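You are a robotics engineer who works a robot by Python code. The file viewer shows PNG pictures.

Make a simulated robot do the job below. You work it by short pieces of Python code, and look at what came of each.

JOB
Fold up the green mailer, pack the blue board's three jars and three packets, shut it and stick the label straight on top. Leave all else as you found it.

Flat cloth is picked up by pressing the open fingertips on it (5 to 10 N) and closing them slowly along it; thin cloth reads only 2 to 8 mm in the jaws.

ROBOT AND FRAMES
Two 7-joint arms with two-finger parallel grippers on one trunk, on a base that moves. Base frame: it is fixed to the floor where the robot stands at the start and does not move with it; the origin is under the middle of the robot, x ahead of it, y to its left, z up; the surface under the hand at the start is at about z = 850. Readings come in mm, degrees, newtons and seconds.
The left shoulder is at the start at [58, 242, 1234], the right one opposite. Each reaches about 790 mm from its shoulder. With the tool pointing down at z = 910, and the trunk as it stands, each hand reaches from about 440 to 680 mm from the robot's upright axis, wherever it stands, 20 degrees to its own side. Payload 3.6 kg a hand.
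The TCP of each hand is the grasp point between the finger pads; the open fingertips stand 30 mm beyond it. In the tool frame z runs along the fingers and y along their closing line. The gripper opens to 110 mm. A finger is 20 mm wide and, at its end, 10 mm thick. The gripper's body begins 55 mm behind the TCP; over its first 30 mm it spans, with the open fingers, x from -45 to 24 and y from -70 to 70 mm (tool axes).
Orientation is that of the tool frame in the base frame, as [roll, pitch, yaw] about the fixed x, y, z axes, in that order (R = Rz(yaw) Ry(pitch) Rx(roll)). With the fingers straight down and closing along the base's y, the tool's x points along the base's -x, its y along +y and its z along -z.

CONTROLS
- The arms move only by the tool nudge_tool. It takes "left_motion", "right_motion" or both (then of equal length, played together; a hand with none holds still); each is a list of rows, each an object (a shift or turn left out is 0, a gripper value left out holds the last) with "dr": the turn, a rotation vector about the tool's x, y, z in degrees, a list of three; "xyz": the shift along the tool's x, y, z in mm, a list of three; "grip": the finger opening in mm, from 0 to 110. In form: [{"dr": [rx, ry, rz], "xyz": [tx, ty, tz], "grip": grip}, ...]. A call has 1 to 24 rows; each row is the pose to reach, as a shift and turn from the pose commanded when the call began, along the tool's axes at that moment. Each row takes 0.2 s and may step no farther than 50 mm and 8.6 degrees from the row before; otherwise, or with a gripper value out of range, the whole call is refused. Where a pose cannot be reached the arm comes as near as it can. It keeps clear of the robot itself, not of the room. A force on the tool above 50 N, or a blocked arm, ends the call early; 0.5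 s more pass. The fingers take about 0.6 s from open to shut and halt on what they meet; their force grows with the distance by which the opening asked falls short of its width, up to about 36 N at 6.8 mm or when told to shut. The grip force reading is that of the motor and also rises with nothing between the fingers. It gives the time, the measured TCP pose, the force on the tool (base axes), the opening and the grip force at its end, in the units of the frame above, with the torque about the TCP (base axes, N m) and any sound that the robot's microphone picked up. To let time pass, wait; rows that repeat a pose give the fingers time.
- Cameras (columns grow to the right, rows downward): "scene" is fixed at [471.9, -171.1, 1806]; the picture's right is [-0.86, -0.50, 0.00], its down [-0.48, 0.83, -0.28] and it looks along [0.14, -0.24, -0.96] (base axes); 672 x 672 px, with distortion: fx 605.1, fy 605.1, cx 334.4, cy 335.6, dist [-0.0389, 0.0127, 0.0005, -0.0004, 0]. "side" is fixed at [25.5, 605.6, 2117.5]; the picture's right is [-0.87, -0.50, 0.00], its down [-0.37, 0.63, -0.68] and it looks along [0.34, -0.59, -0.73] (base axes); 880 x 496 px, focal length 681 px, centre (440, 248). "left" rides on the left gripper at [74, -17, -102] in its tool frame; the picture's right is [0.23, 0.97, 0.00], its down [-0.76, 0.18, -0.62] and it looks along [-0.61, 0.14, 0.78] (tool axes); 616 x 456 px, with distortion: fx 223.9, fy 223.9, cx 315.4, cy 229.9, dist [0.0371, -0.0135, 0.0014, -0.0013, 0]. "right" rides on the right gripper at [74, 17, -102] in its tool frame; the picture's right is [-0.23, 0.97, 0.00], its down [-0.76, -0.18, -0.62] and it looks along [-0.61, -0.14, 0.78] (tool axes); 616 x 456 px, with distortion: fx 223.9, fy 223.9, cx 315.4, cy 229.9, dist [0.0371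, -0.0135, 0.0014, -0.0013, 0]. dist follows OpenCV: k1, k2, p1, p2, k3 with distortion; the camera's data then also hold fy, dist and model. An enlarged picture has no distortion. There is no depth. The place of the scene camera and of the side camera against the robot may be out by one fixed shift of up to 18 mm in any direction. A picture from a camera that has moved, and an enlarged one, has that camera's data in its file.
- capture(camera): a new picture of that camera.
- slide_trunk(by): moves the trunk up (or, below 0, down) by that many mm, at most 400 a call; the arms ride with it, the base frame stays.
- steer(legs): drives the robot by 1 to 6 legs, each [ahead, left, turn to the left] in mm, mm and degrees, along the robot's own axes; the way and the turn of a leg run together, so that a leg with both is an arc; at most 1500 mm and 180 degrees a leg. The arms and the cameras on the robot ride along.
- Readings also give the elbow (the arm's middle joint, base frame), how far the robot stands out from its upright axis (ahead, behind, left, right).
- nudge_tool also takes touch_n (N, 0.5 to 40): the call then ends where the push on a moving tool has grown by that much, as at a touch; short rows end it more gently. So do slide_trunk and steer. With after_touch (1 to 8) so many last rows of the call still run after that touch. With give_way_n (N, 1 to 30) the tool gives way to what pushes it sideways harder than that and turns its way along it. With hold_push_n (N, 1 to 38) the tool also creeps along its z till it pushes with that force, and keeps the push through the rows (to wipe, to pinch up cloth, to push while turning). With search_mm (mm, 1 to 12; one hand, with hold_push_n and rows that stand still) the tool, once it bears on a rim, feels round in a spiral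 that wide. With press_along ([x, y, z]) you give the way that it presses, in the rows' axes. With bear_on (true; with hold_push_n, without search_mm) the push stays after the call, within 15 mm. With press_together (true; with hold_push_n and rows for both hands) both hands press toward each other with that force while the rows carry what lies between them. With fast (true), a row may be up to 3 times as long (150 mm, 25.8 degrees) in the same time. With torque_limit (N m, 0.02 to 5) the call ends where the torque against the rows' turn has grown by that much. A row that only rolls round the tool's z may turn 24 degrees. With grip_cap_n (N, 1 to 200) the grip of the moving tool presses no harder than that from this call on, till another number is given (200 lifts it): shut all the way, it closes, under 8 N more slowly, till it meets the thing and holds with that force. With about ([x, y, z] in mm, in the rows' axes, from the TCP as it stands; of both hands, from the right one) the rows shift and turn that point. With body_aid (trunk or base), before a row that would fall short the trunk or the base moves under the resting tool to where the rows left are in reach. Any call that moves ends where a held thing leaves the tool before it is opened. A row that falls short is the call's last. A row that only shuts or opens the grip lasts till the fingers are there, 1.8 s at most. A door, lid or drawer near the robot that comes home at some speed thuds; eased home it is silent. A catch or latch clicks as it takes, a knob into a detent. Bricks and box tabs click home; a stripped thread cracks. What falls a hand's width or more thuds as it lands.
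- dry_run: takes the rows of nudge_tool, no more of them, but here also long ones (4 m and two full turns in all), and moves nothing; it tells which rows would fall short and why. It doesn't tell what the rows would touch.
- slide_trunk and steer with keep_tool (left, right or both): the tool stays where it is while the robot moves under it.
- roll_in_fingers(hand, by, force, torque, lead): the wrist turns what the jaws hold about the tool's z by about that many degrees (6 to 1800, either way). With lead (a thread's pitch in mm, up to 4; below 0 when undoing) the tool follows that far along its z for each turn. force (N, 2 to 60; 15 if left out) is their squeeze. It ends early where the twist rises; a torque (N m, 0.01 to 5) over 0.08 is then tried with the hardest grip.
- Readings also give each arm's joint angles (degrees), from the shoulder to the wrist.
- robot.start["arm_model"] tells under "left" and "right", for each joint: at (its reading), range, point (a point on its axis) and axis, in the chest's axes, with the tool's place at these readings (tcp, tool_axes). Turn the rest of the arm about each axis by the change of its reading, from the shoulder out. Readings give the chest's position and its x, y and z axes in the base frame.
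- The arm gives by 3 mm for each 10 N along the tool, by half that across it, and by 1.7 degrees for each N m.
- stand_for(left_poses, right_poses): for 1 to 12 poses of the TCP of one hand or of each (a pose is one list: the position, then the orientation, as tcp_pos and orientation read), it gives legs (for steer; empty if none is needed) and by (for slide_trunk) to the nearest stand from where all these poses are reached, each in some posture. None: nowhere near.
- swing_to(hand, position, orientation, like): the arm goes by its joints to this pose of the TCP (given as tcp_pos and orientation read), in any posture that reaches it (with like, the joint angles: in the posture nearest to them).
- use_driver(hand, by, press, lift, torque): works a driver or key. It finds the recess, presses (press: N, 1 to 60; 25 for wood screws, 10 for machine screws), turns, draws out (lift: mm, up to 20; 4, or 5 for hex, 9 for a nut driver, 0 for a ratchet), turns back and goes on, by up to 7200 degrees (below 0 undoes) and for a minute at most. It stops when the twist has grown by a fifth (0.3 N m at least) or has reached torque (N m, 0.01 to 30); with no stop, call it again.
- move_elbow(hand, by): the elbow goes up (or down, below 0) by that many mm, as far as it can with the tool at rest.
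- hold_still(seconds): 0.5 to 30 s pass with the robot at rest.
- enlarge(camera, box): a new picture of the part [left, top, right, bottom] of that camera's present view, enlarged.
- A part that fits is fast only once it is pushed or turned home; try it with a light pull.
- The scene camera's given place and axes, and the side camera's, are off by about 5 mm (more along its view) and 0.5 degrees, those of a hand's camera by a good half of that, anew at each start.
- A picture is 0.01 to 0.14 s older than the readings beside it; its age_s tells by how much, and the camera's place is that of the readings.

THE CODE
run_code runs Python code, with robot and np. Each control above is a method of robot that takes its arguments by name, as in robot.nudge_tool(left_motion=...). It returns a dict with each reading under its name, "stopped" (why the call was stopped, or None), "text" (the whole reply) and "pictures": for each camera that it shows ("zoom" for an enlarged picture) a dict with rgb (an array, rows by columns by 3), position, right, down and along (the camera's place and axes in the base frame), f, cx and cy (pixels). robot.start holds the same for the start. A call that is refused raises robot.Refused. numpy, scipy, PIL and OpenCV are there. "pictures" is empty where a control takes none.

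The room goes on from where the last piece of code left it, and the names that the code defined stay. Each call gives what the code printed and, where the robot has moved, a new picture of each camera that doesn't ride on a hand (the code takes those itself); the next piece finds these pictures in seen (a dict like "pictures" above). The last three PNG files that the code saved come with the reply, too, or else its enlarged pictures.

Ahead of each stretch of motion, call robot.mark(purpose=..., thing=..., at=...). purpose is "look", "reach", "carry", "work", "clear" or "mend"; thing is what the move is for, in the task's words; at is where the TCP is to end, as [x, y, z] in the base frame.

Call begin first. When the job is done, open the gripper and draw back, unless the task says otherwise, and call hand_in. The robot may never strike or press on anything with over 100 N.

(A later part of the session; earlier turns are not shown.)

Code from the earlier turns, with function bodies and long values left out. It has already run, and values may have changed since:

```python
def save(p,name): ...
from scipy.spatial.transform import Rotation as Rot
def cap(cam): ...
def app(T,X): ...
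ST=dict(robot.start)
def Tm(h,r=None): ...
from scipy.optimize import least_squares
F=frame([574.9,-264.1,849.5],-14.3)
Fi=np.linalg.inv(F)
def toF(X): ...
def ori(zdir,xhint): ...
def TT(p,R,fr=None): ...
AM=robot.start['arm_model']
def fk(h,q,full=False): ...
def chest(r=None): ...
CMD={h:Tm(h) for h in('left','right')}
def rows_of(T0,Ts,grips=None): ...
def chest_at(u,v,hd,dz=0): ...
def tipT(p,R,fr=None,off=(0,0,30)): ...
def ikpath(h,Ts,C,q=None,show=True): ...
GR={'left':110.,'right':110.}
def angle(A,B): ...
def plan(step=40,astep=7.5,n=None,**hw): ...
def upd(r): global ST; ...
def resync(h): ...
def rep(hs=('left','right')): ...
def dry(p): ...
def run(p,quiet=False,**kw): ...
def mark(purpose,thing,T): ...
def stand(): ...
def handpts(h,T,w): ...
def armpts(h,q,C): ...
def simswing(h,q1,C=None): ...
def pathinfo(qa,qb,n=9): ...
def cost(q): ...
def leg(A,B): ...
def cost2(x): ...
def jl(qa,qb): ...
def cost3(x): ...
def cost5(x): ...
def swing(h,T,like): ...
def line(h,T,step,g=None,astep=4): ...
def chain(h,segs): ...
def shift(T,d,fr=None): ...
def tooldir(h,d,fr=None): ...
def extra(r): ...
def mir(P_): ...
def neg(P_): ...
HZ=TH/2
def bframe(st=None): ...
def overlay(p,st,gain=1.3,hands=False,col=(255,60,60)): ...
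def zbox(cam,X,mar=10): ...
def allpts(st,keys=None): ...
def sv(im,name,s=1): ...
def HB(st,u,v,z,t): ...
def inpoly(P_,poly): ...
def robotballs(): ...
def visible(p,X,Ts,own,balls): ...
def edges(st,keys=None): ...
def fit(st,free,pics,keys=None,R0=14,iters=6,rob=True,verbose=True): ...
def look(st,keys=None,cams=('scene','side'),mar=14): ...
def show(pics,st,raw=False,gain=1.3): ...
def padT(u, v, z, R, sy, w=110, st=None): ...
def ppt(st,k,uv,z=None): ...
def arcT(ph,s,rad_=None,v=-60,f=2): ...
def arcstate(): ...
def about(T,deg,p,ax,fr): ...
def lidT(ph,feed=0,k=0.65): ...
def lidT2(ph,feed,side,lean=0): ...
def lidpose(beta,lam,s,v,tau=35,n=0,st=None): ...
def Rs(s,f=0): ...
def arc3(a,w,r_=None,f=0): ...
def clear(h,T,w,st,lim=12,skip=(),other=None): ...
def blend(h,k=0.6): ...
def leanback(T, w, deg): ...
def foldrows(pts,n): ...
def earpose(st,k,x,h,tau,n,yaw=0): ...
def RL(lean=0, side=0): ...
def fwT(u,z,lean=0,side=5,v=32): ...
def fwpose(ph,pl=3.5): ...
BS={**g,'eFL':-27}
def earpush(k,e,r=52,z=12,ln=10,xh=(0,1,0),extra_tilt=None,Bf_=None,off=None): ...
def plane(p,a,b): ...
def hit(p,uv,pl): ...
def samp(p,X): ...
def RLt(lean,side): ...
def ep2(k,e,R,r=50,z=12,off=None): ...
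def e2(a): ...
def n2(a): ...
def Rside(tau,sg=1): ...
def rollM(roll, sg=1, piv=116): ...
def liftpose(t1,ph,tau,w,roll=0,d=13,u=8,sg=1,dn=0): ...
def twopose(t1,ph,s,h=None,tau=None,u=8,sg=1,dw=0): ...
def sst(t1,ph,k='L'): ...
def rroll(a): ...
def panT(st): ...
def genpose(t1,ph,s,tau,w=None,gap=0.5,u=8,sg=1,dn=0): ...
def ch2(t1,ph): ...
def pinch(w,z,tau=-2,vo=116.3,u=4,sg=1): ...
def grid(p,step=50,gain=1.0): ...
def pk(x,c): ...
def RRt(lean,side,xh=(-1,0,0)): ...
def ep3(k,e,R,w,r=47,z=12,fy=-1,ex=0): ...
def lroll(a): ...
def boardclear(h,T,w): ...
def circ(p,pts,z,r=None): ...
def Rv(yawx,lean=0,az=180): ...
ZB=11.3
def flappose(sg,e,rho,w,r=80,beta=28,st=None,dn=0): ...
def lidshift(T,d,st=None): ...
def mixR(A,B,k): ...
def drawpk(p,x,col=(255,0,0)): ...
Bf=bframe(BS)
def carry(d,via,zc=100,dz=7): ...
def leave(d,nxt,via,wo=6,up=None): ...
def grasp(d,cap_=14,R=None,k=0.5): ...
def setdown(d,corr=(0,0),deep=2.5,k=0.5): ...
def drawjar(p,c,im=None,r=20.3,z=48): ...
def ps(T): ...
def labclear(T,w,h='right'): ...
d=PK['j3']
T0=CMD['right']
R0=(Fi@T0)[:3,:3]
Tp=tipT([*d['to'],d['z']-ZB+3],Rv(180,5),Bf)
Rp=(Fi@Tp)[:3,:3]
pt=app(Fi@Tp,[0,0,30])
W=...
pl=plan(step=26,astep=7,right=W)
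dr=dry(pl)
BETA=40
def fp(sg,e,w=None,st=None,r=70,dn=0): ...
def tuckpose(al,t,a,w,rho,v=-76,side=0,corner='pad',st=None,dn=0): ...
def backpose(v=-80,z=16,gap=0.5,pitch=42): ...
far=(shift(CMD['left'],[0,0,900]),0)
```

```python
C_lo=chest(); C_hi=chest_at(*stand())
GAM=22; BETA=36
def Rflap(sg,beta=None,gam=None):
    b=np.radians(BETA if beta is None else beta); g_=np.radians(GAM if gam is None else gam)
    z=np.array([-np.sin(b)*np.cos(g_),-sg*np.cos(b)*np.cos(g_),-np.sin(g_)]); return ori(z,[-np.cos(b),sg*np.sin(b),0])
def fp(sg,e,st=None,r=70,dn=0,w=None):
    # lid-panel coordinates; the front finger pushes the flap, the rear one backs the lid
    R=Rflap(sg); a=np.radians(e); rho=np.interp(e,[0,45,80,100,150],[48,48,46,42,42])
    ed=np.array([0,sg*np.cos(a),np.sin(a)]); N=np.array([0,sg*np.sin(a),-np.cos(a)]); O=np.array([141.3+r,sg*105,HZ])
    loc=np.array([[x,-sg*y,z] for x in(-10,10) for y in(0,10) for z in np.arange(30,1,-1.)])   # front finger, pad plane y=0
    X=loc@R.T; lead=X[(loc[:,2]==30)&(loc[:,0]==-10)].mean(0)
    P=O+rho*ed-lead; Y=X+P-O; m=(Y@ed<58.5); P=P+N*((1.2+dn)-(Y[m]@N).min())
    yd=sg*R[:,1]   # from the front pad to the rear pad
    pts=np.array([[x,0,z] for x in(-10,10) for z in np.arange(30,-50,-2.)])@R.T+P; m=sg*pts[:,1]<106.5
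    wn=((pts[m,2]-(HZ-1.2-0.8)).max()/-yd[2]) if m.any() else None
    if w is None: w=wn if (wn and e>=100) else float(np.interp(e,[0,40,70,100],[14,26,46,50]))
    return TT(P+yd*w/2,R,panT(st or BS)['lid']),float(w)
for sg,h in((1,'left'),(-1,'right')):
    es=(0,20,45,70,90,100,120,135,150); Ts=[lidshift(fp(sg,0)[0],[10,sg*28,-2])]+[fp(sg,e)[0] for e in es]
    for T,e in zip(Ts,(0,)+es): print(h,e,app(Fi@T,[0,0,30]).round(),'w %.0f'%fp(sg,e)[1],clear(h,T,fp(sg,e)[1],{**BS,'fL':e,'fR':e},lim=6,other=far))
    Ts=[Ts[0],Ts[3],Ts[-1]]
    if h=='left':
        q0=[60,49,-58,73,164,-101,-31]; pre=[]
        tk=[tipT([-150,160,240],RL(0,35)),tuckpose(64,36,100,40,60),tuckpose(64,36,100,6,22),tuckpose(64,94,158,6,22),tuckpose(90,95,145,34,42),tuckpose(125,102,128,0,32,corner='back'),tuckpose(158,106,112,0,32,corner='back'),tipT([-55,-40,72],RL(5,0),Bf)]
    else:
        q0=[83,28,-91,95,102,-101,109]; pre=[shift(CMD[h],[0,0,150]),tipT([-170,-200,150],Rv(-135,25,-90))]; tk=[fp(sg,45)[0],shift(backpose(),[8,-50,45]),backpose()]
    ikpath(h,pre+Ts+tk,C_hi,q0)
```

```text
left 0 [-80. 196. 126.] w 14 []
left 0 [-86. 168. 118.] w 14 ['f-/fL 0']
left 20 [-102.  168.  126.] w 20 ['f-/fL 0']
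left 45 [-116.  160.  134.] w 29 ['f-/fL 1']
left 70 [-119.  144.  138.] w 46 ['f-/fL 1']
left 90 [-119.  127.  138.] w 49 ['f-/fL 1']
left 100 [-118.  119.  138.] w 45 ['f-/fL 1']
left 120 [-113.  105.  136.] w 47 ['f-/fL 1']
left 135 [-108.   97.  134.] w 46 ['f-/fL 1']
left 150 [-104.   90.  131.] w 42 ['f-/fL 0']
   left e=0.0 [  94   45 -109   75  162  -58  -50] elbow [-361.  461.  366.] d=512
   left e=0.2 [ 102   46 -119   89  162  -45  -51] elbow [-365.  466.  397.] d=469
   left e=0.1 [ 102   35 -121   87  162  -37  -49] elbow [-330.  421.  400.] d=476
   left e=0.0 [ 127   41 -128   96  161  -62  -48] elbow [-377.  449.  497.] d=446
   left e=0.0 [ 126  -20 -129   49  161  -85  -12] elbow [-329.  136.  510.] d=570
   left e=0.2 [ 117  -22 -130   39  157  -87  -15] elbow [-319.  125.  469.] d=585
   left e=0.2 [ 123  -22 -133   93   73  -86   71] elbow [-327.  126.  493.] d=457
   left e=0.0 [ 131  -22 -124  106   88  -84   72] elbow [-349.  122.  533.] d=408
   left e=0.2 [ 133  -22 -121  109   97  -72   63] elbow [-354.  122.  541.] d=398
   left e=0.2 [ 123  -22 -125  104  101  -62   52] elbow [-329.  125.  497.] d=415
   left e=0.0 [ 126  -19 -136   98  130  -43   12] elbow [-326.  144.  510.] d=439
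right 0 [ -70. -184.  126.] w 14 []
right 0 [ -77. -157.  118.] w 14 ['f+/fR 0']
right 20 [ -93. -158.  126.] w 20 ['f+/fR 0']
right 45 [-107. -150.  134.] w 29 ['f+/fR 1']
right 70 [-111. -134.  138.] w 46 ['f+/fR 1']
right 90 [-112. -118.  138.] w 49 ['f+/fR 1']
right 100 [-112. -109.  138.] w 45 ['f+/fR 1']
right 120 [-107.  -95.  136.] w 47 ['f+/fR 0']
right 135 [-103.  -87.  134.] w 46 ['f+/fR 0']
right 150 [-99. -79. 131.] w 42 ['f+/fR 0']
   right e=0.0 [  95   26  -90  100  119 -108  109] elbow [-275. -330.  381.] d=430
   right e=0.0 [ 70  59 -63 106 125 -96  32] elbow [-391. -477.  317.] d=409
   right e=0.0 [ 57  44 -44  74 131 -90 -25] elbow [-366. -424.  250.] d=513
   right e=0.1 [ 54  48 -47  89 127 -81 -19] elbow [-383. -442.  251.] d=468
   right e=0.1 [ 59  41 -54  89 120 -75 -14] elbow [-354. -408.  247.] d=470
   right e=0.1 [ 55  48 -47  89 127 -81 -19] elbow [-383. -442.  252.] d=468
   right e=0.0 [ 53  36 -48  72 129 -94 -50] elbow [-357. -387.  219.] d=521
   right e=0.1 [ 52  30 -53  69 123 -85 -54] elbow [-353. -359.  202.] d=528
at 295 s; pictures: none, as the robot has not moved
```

```python
def ike(h,Tb,C,ez,q0):
    Tc=np.linalg.inv(C)@Tb; rg=np.array(AM[h]['range'])
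    def f(q):
        T,p,a=fk(h,q,True); return np.r_[Tc[:3,3]-T[:3,3],200*Rot.from_matrix(Tc[:3,:3]@T[:3,:3].T).as_rotvec(),0.05*(toF(app(C,p[3]))[2]-ez)]
    s=least_squares(f,np.clip(q0,rg[:,0]+2,rg[:,1]-2),bounds=(rg[:,0]+1,rg[:,1]-1),max_nfev=60); p=fk(h,s.x,True)[1]
    return s.x,np.linalg.norm(s.fun[:6]),toF(app(C,p[3])),np.linalg.norm(p[5]-p[1])
SD=25
tk=[fp(1,0)[0],fp(1,150)[0],tipT([-150,160,250],RL(10,35)),tuckpose(64,40,104,40,60,side=SD),tuckpose(64,40,104,6,22,side=SD),tuckpose(64,94,158,6,22,side=SD),tuckpose(90,95,145,34,42,side=SD),tuckpose(125,102,128,0,32,corner='back',side=SD),tuckpose(158,106,112,0,32,corner='back',side=SD),tipT([-55,-40,72],RL(5,10),Bf)]
for ez in(260,340):
    q=np.array([60,40,-58,80,130,-90,-20.]); print('elbow z',ez)
    for T in tk:
        q,e,el,dd=ike('left',T,C_hi,ez,q); print('  e=%.1f'%e,q.round().astype(int),el.round(),'d=%.0f'%dd,'wrist',app(Fi@T,[0,0,-190]).round())
```

```text
elbow z 260
  e=0.0 [ 63  40 -59  78 128 -77 -24] [-379.  444.  260.] d=503 wrist [-112.  333.  262.]
  e=0.0 [ 65  36 -63  87 118 -69 -13] [-364.  424.  260.] d=476 wrist [-130.  254.  275.]
  e=0.0 [  62   37  -34  106  123 -116    3] [-371.  434.  260.] d=408 wrist [-188.  284.  427.]
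  e=0.0 [  67  -13  -30   79   88 -136    9] [-315.  178.  260.] d=501 wrist [-147.   30.  443.]
  e=0.0 [  67  -11  -33   71   81 -123   -3] [-313.  187.  260.] d=521 wrist [-121.   31.  410.]
  e=0.0 [ 72  14 -84 106  24 -78  15] [-312.  312.  260.] d=408 wrist [-269.   27.  280.]
  e=0.0 [  72   13  -84  121   44 -100   28] [-311.  308.  260.] d=346 wrist [-342.   25.  310.]
  e=0.0 [  72   13  -85  125   61 -104   39] [-310.  303.  260.] d=330 wrist [-365.   24.  314.]
  e=0.0 [ 73  14 -93 120  65 -89  39] [-312.  311.  260.] d=351 wrist [-352.   24.  269.]
  e=0.0 [  72    9  -84  104   96 -107   35] [-308.  285.  260.] d=414 wrist [-280.   -2.  288.]
elbow z 340
  e=0.0 [ 86  44 -97  78 150 -57 -42] [-361.  457.  340.] d=503 wrist [-112.  333.  262.]
  e=0.0 [ 87  39 -96  87 136 -48 -28] [-345.  437.  340.] d=476 wrist [-130.  254.  275.]
  e=0.0 [ 81  49 -62 106 124 -89  -9] [-383.  480.  340.] d=408 wrist [-188.  284.  427.]
  e=0.0 [  85    5  -63   79  103 -102    5] [-283.  264.  340.] d=501 wrist [-147.   30.  443.]
  e=0.0 [ 86   4 -69  71 101 -92  -3] [-283.  260.  340.] d=521 wrist [-121.   31.  410.]
  e=0.0 [  89   13 -102  106   28  -76   34] [-288.  309.  340.] d=408 wrist [-269.   27.  280.]
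  e=0.0 [ 89  13 -98 121  47 -93  42] [-288.  307.  340.] d=346 wrist [-342.   25.  310.]
  e=0.0 [ 89  12 -99 125  61 -92  48] [-287.  301.  340.] d=330 wrist [-365.   24.  314.]
  e=0.0 [  89   11 -107  120   64  -74   48] [-286.  297.  340.] d=351 wrist [-352.   24.  269.]
  e=0.0 [  89    9 -101  104   98  -85   33] [-284.  283.  340.] d=414 wrist [-280.   -2.  288.]
at 295 s; pictures: none, as the robot has not moved
```

```python
blend('right',0.7); T0=CMD['right']; w=ST['right_width']+8; GR['right']=ST['right_width']
mark('clear','third jar',shift(T0,[0,0,150]))
run({'right':[(T0,w),(shift(T0,[0,0,4]),w),(shift(T0,[-1,0,18]),w),(shift(T0,[-4,0,36]),w)]})
r=robot.slide_trunk(by=122,keep_tool='left'); upd(r); extra(r); resync('right'); resync('left'); rep()
M=Fi@chest(); print('chest',M[:3,3].round(),'pitch %.1f'%np.degrees(np.arcsin(-M[2,0])))
P0=look(BS)+[cap('right'),cap('left')]
g=fit(BS,['u','v','a','front','back','lid','fL','fR','tuck'],P0,['base','front','back','oR','oL','lid','fL','fR','tuck'],5)
show([P0[1],P0[2]],g)
```

```text
R tip [-165.9  -53.7   47.6] z [0.09, 0.0, -1.0] x [-1.0, -0.03, -0.09] F [-0.2  0.1 -0.6] w 48.2 g 0.0 err [-1.3  1.9 -0.8] 0.0deg q [ 102   28  -87  110  122 -112  120] elb [-244. -338.  254.]
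L tip [-170.7  225.6  136.2] z [-0.19, -0.89, -0.42] x [-0.4, 0.46, -0.79] F [-0.9  0.5 -0.8] w 12.2 g 0.2 err [0. 0. 0.] 0.0deg q [  48   40  -32   73  155 -117  -17] elb [-417.  449.  213.]
R tip [-164.   -53.5  170.6] z [0.09, 0.0, -1.0] x [-1.0, -0.03, -0.09] F [ 0.4 -0.7  0.9] w 48.2 g 0.1 err [0. 0. 0.] 0.0deg q [ 108   24 -104  101  122  -93  104] elb [-281. -324.  437.]
chest [-604.    8.  386.] pitch 6.2
fit {'u': -205.9, 'v': 1.7, 'a': 1.6, 'front': 86.9, 'back': 86.3, 'lid': -22.4, 'fL': 4.2, 'fR': 2.6, 'tuck': 2.0} n 807 inl 0.94
at 298 s; pictures: scene, side, a.png, b.png
```

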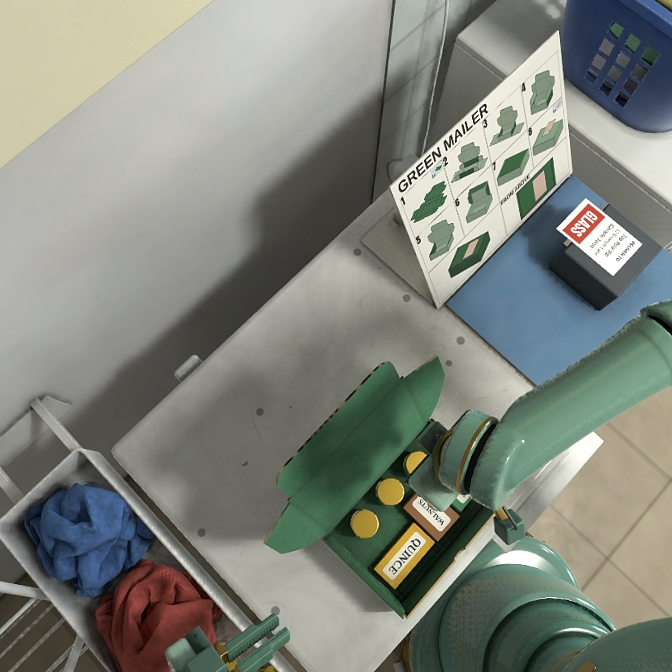

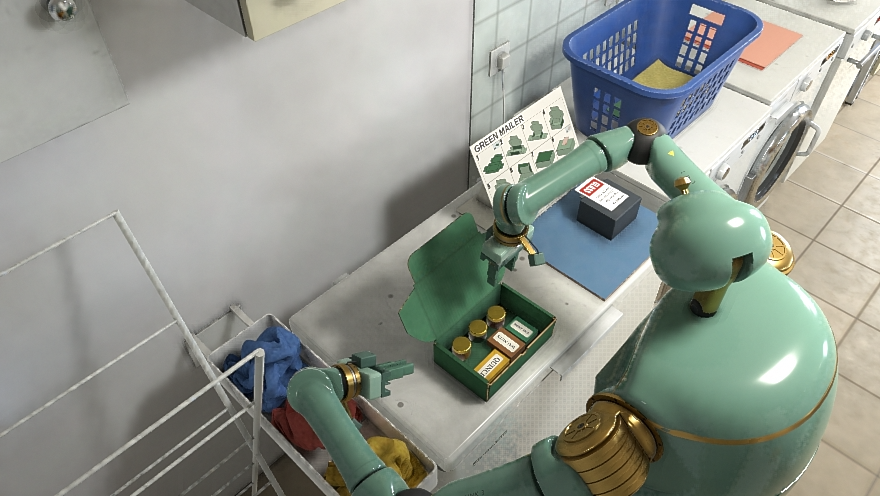

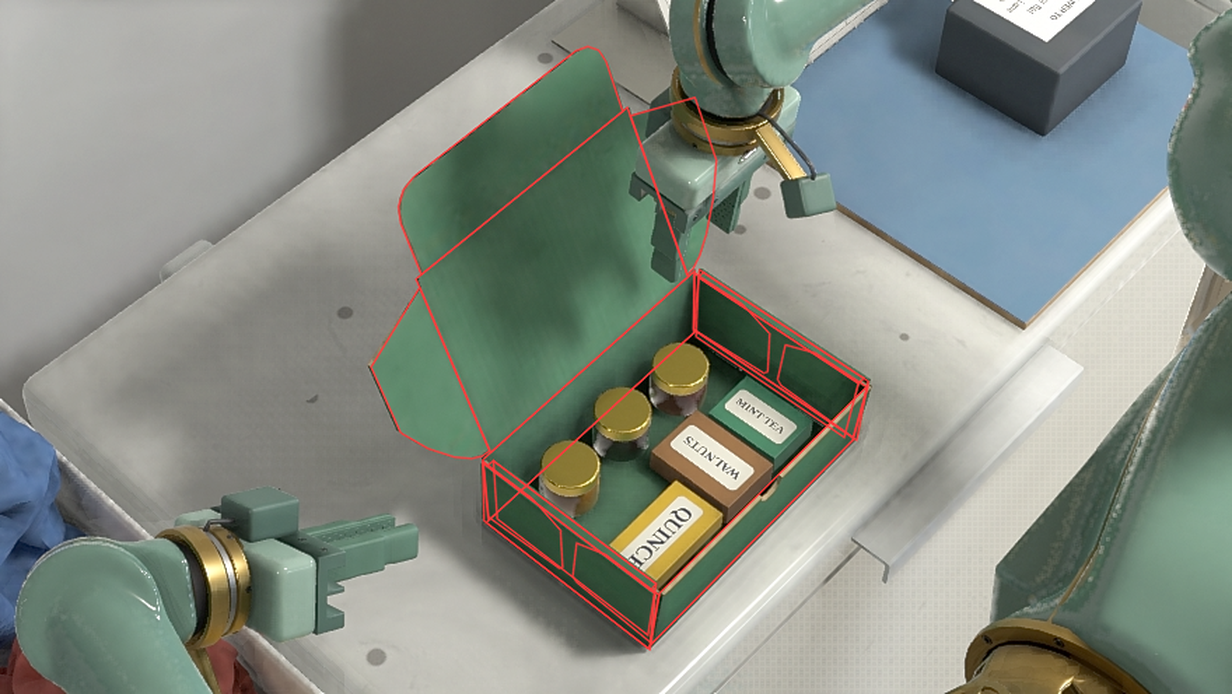

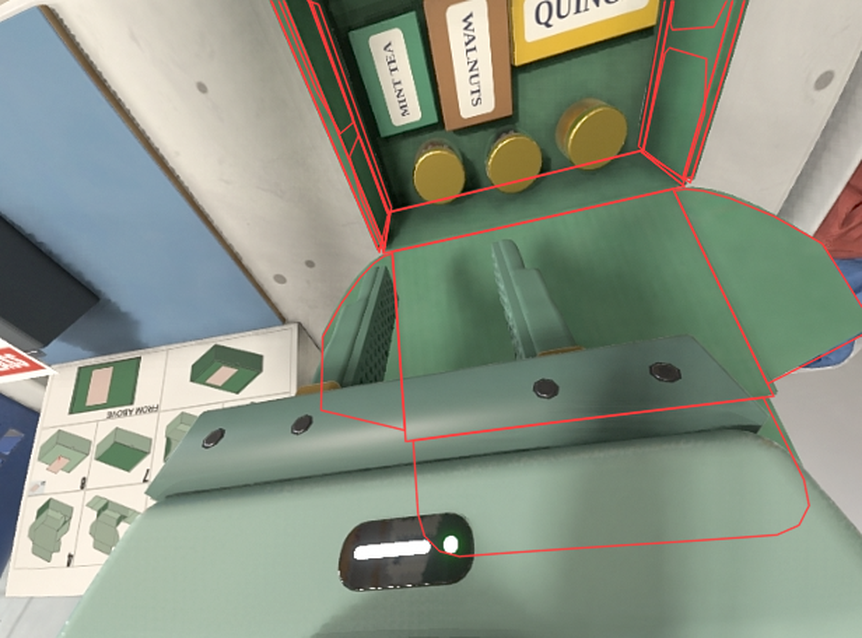

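```python
BS.update(u=-205.9,v=2.0,a=1.6,front=86.9,back=87.0,lid=-23.1,fL=2,fR=2,tuck=1); Bf=bframe(BS)
TR0,_=fp(-1,0,dn=3.5); TL0,_=fp(1,0,dn=3.5)
TRp=lidshift(TR0,[12,-30,4]); TLq=lidshift(TL0,[12,30,4])
Ra=(Fi@CMD['right'])[:3,:3]; Rb=(Fi@TR0)[:3,:3]; La=(Fi@CMD['left'])[:3,:3]; Lb=(Fi@TL0)[:3,:3]
WR=[(tipT([-160,-150,168],mixR(Ra,Rb,0.35)),34),(tipT([-112,-206,146],mixR(Ra,Rb,0.78)),20),(TRp,14),(TR0,14)]
WL=[(tipT([-125,222,134],mixR(La,Lb,0.6)),14),(TLq,14),(TL0,14)]
pl=plan(step=22,astep=7,left=WL,right=WR); n=len(pl['left']); print(n)
for k in range(n):
    c=clear('left',*pl['left'][k],BS,lim=8,other=far),clear('right',*pl['right'][k],BS,lim=8,other=far)
    if c[0] or c[1]: print(k,c)
dry(pl)
```

```text
14
12 (['f-/fL 8'], [])
13 (['f-/fL 5'], ['f+/fR 5'])
dry(14 rows): every row is in reach
at 298 s; pictures: scene, side
```

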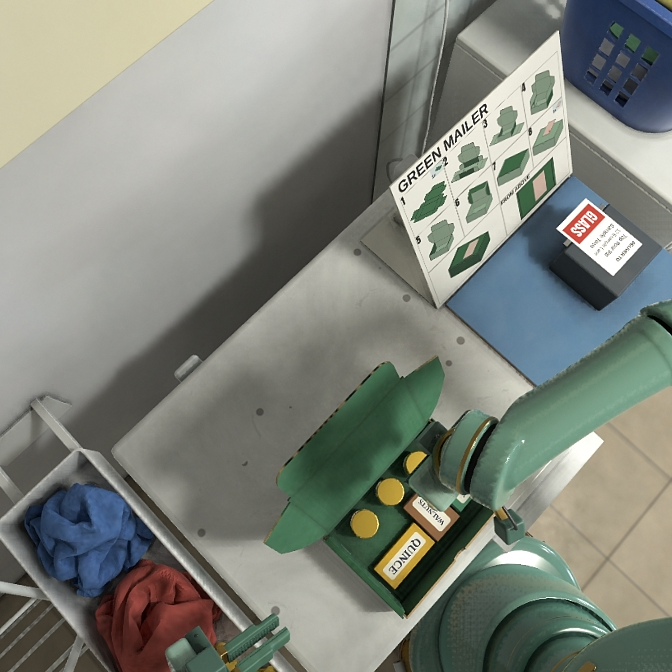

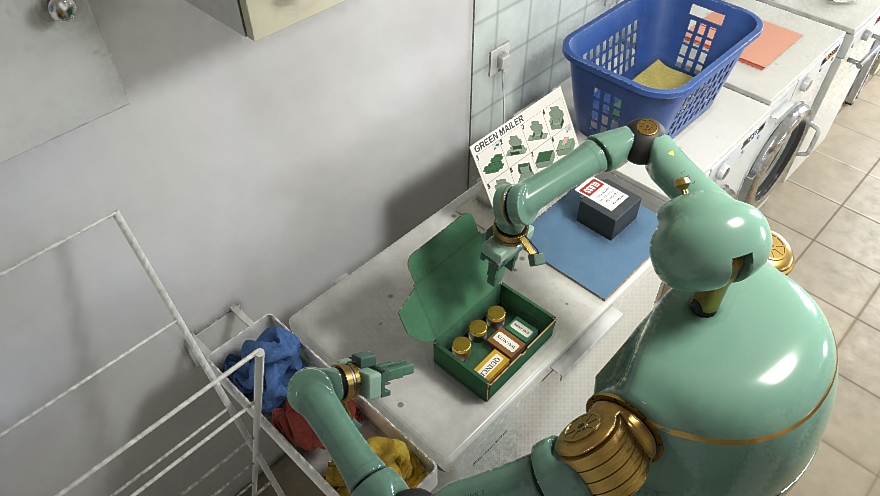

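```python
mark('reach','mailer lid flaps',TR0); r=run(pl); blend('left',0.5); blend('right',0.5)
es=[4,12,20,28,36,44,52]
pl={'left':[fp(1,e) for e in es],'right':[fp(-1,e) for e in es]}
mark('work','mailer lid flaps',pl['right'][-1][0]); r=run(pl)
KL=['base','front','back','oR','oL','lid','fL','fR','tuck']
best=None; P0=look({**BS,'lid':-10})+[cap('right'),cap('left')]
g=fit({**BS,'lid':-12,'fL':35,'fR':35},['u','v','a','back','lid','fL','fR','tuck'],P0,KL,20,iters=8)
show(P0[:3],g)
```

```text
L tip [-83.1 167.9 118.1] z [0.12, -0.75, -0.65] x [-0.37, 0.58, -0.73] F [-0.5 -1.6  0.8] w 13.2 g 0.0 err [-1.2 -0.   2. ] 0.4deg q [ 52  31 -33  77 118 -96 -16] elb [-383.  404.  209.]
R tip [ -74.4 -156.2  116.3] z [0.08, 0.75, -0.65] x [-0.35, -0.6, -0.73] F [ 0.7  1.  -0.3] w 14.2 g 0.1 err [-1.7  0.7  0.3] 0.4deg q [ 73  48 -76  77 141 -70 -35] elb [-353. -439.  304.]
L tip [-116.   158.8  137.2] z [0.12, -0.74, -0.66] x [-0.37, 0.58, -0.72] F [-0.   8.1 -0.4] w 33.6 g 0.0 err [0.7 3.1 1.7] 0.4deg q [ 49  35 -34  89 118 -94  -8] elb [-403.  425.  206.]
R tip [-106.2 -150.9  135. ] z [0.08, 0.75, -0.65] x [-0.34, -0.6, -0.73] F [-1.1 -8.2 -1.6] w 33.6 g 0.0 err [ 2.1 -4.6 -0.7] 0.2deg q [ 74  54 -76  89 138 -66 -30] elb [-371. -460.  309.]
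fit {'u': -210.6, 'v': 0.2, 'a': 1.3, 'back': 103.1, 'lid': -29.7, 'fL': 13.9, 'fR': 11.0, 'tuck': 2.7} n 743 inl 0.83
at 304 s; pictures: scene, side, a.png, b.png, c.png
```

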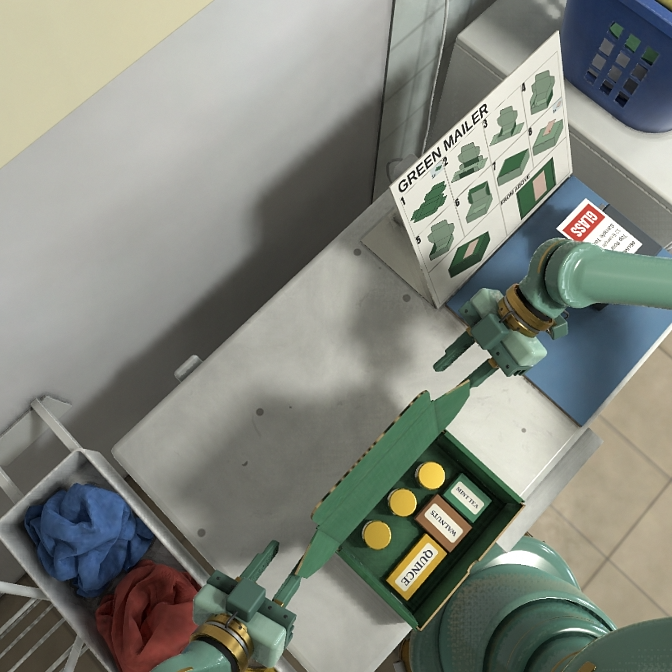

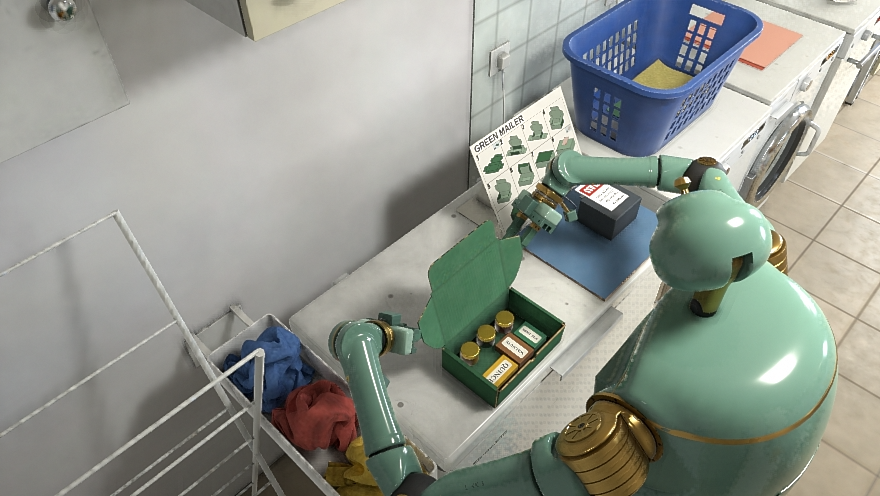

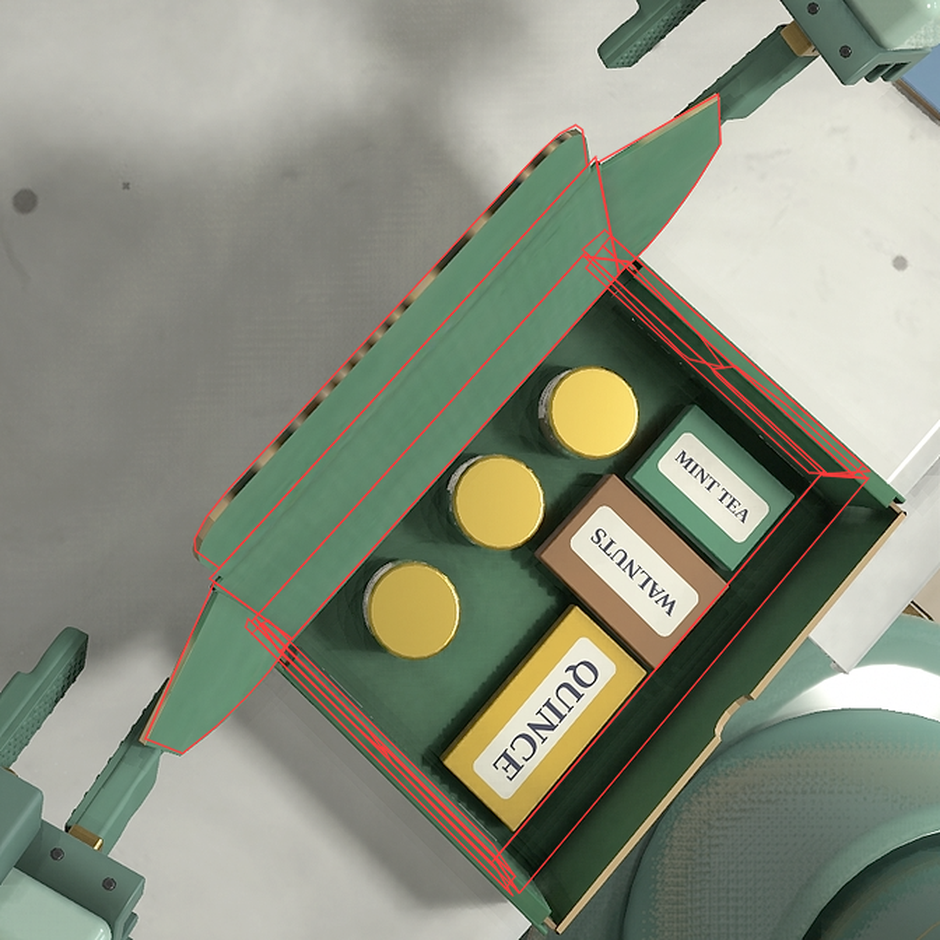

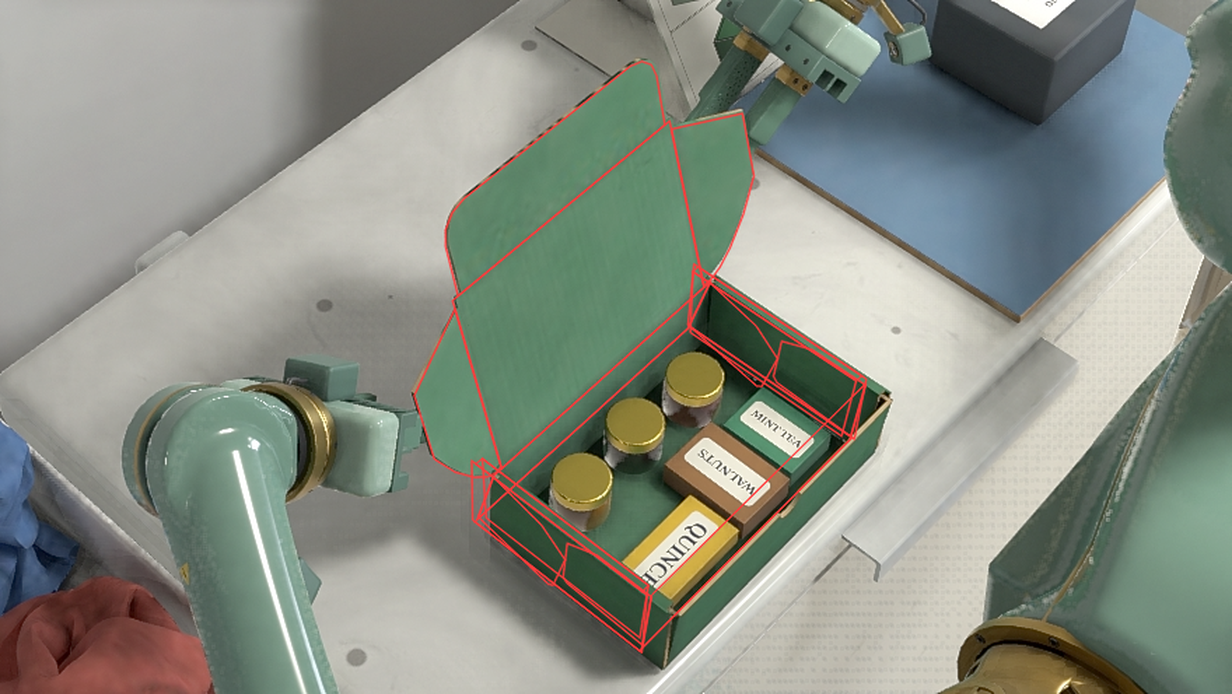

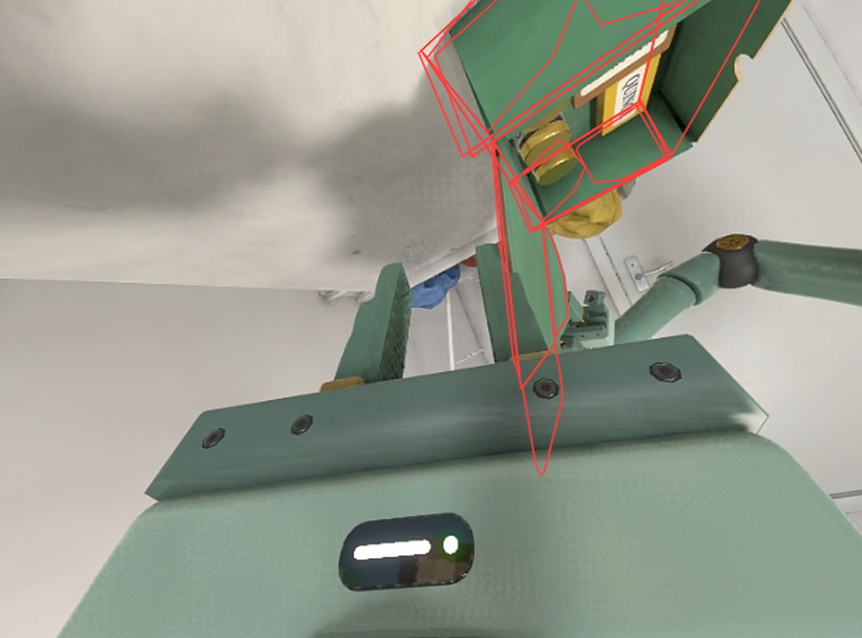

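```python
st={**BS,'u':-228,'lid':-13,'fL':14,'fR':11,'tuck':2}
P0=look(st)+[cap('right'),cap('left')]
g=fit(st,['u','v','a','back','lid','fL','fR','tuck','front'],P0,KL,8,iters=6)
show([P0[0],P0[2],P0[3]],g)
Li=np.linalg.inv(panT(g)['lid'])
for h,sg in(('left',1),('right',-1)):
    w=ST[h+'_width']; print(h,[ (app(Li@Tm(h),[x,-sg*(w/2+10),z])-[141.3,0,HZ]).round(1) for x,z in((-10,30),(10,30),(-10,2))])
```

```text
fit {'u': -229.6, 'v': -0.1, 'a': 1.5, 'back': 86.8, 'lid': -13.0, 'fL': 13.2, 'fR': 11.4, 'tuck': 2.0, 'front': 86.6} n 1037 inl 0.91
left [array([ 82.7, 141.7,   3.6]), array([ 66.9, 153.6,   6.5]), array([ 99.7, 162.6,  11.4])]
right [array([  81.1, -140. ,    1.5]), array([  65.1, -151.8,    4.2]), array([  97.9, -161.1,    9.1])]
at 304 s; pictures: a.png, b.png, c.png
```

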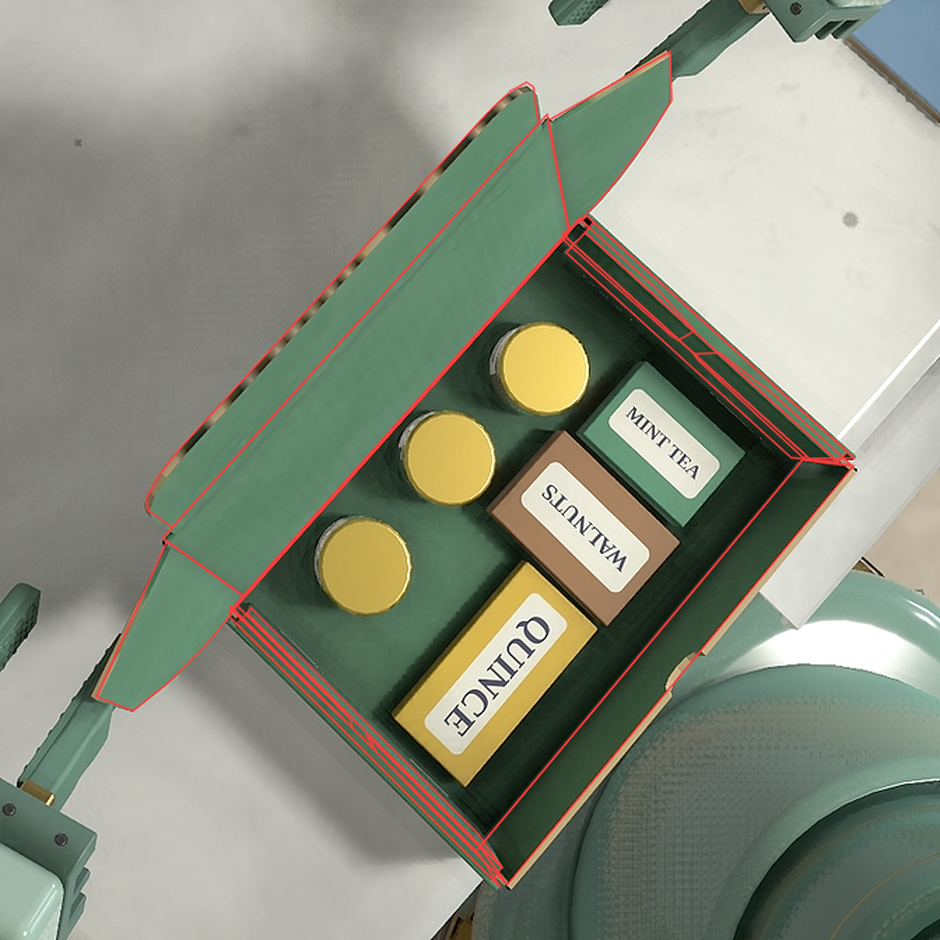

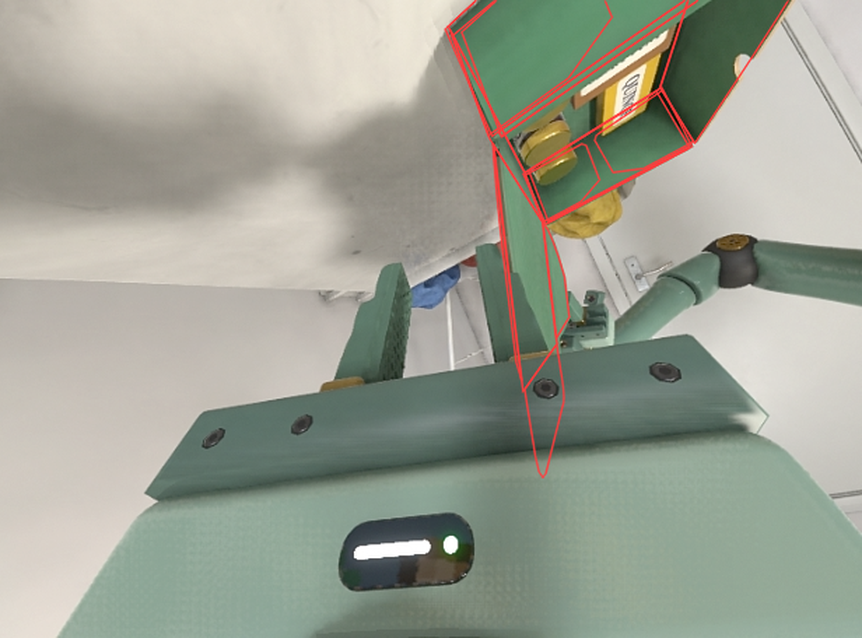

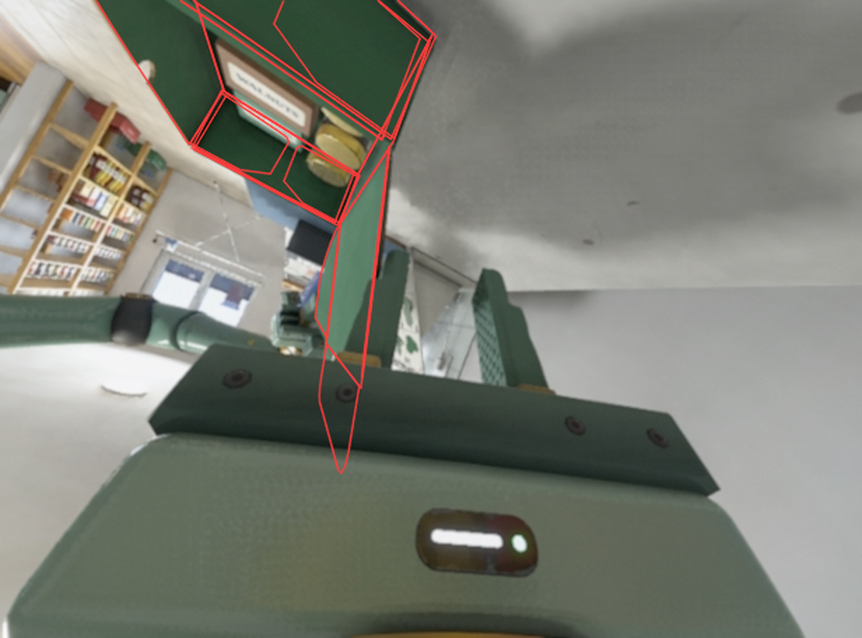

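```python
BS.update(u=-229.6,v=-0.1,a=1.5,back=86.8,front=86.7,lid=-13,fL=13.2,fR=11.4); Bf=bframe(BS)
LR={**BS,'lid':-22.5}; Lr=panT(LR)['lid']; Lri=np.linalg.inv(Lr); O_=np.array([141.3,0,HZ])
NT={}
for h,sg in(('left',1),('right',-1)):
    w=GR[h]; off=(-10,-sg*(w/2+10),2); NT[h]=dict(off=off,cmd=app(Lri@CMD[h],off)-O_,me=app(Lri@Tm(h),off)-O_); print(h,NT[h],'R err',angle(TT([0,0,0],Rflap(sg),Lr),CMD[h]))
def notch(h,e,gam,pre):
    sg=1 if h=='left' else -1; a=np.radians(e); n0=NT[h]['me']
    P=np.array([n0[0],sg*(105+58.5*np.cos(a)+1.2*np.sin(a)-pre),58.5*np.sin(a)-1.2*np.cos(a)])
    return tipT(P+O_,Rflap(sg,gam=gam),Lr,off=NT[h]['off']),P
for e in(28,32,36,40,44): print(e,notch('left',e,44,1)[1].round(1))
```

```text
left {'off': (-10, -27.0, 2), 'cmd': array([ 94.6, 159.5,  27.9]), 'me': array([ 96.4, 162.5,  27.9])} R err 0.4123105133080067
right {'off': (-10, 27.0, 2), 'cmd': array([  94.8, -156.3,   27.4]), 'me': array([  95. , -161. ,   25.3])} R err 0.4123105133080063
28 [ 96.4 156.2  26.4]
32 [ 96.4 154.2  30. ]
36 [ 96.4 152.   33.4]
40 [ 96.4 149.6  36.7]
44 [ 96.4 146.9  39.8]
at 304 s; pictures: none, as the robot has not moved
```

```python
pl={}
for h in('left','right'):
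    rows=[]
    for k,gam in((0.15,26),(0.45,30),(0.75,33),(1,35)):
        T,P=notch(h,28,gam,2.5); P0_=NT[h]['cmd']; sg=1 if h=='left' else -1
        rows.append((tipT(P0_+(P-P0_)*k+O_,Rflap(sg,gam=gam),Lr,off=NT[h]['off']),None))
    for e,gam,pre in((31,38,2.2),(34,41,2),(37,43,1.8),(40,45,1.6),(43,46,1.5),(46,46,1.5)): rows.append((notch(h,e,gam,pre)[0],None))
    pl[h]=rows
dry(pl)
mark('work','mailer lid flaps',pl['right'][-1][0]); r=run(pl)
st={**BS,'lid':-21,'fL':45,'fR':45}
P0=look(st)+[cap('right'),cap('left')]
g=fit(st,['u','v','a','lid','fL','fR','tuck'],P0,KL,14,iters=7)
show([P0[0],P0[1],P0[3]],g)
```

```text
dry(10 rows): every row is in reach
L tip [-120.5  155.3  151.7] z [0.49, -0.55, -0.68] x [-0.37, 0.58, -0.73] F [-0.1  4.   2.5] w 33.6 g 0.0 err [0.1 1.7 1.5] 0.2deg q [ 40  39 -32 114  84 -83  13] elb [-438.  437.  189.]
R tip [-114.3 -151.4  148.8] z [0.45, 0.58, -0.68] x [-0.34, -0.6, -0.73] F [ 1.1 -3.8  1. ] w 33.6 g 0.0 err [-0.8 -3.6 -0.1] 0.6deg q [ 78  63 -84 115  88 -43   8] elb [-404. -491.  333.]
fit {'u': -226.0, 'v': -0.4, 'a': 1.4, 'lid': -20.0, 'fL': 46.1, 'fR': 44.1, 'tuck': 1.1} n 1055 inl 0.88
at 306 s; pictures: scene, side, a.png, b.png, c.png
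```

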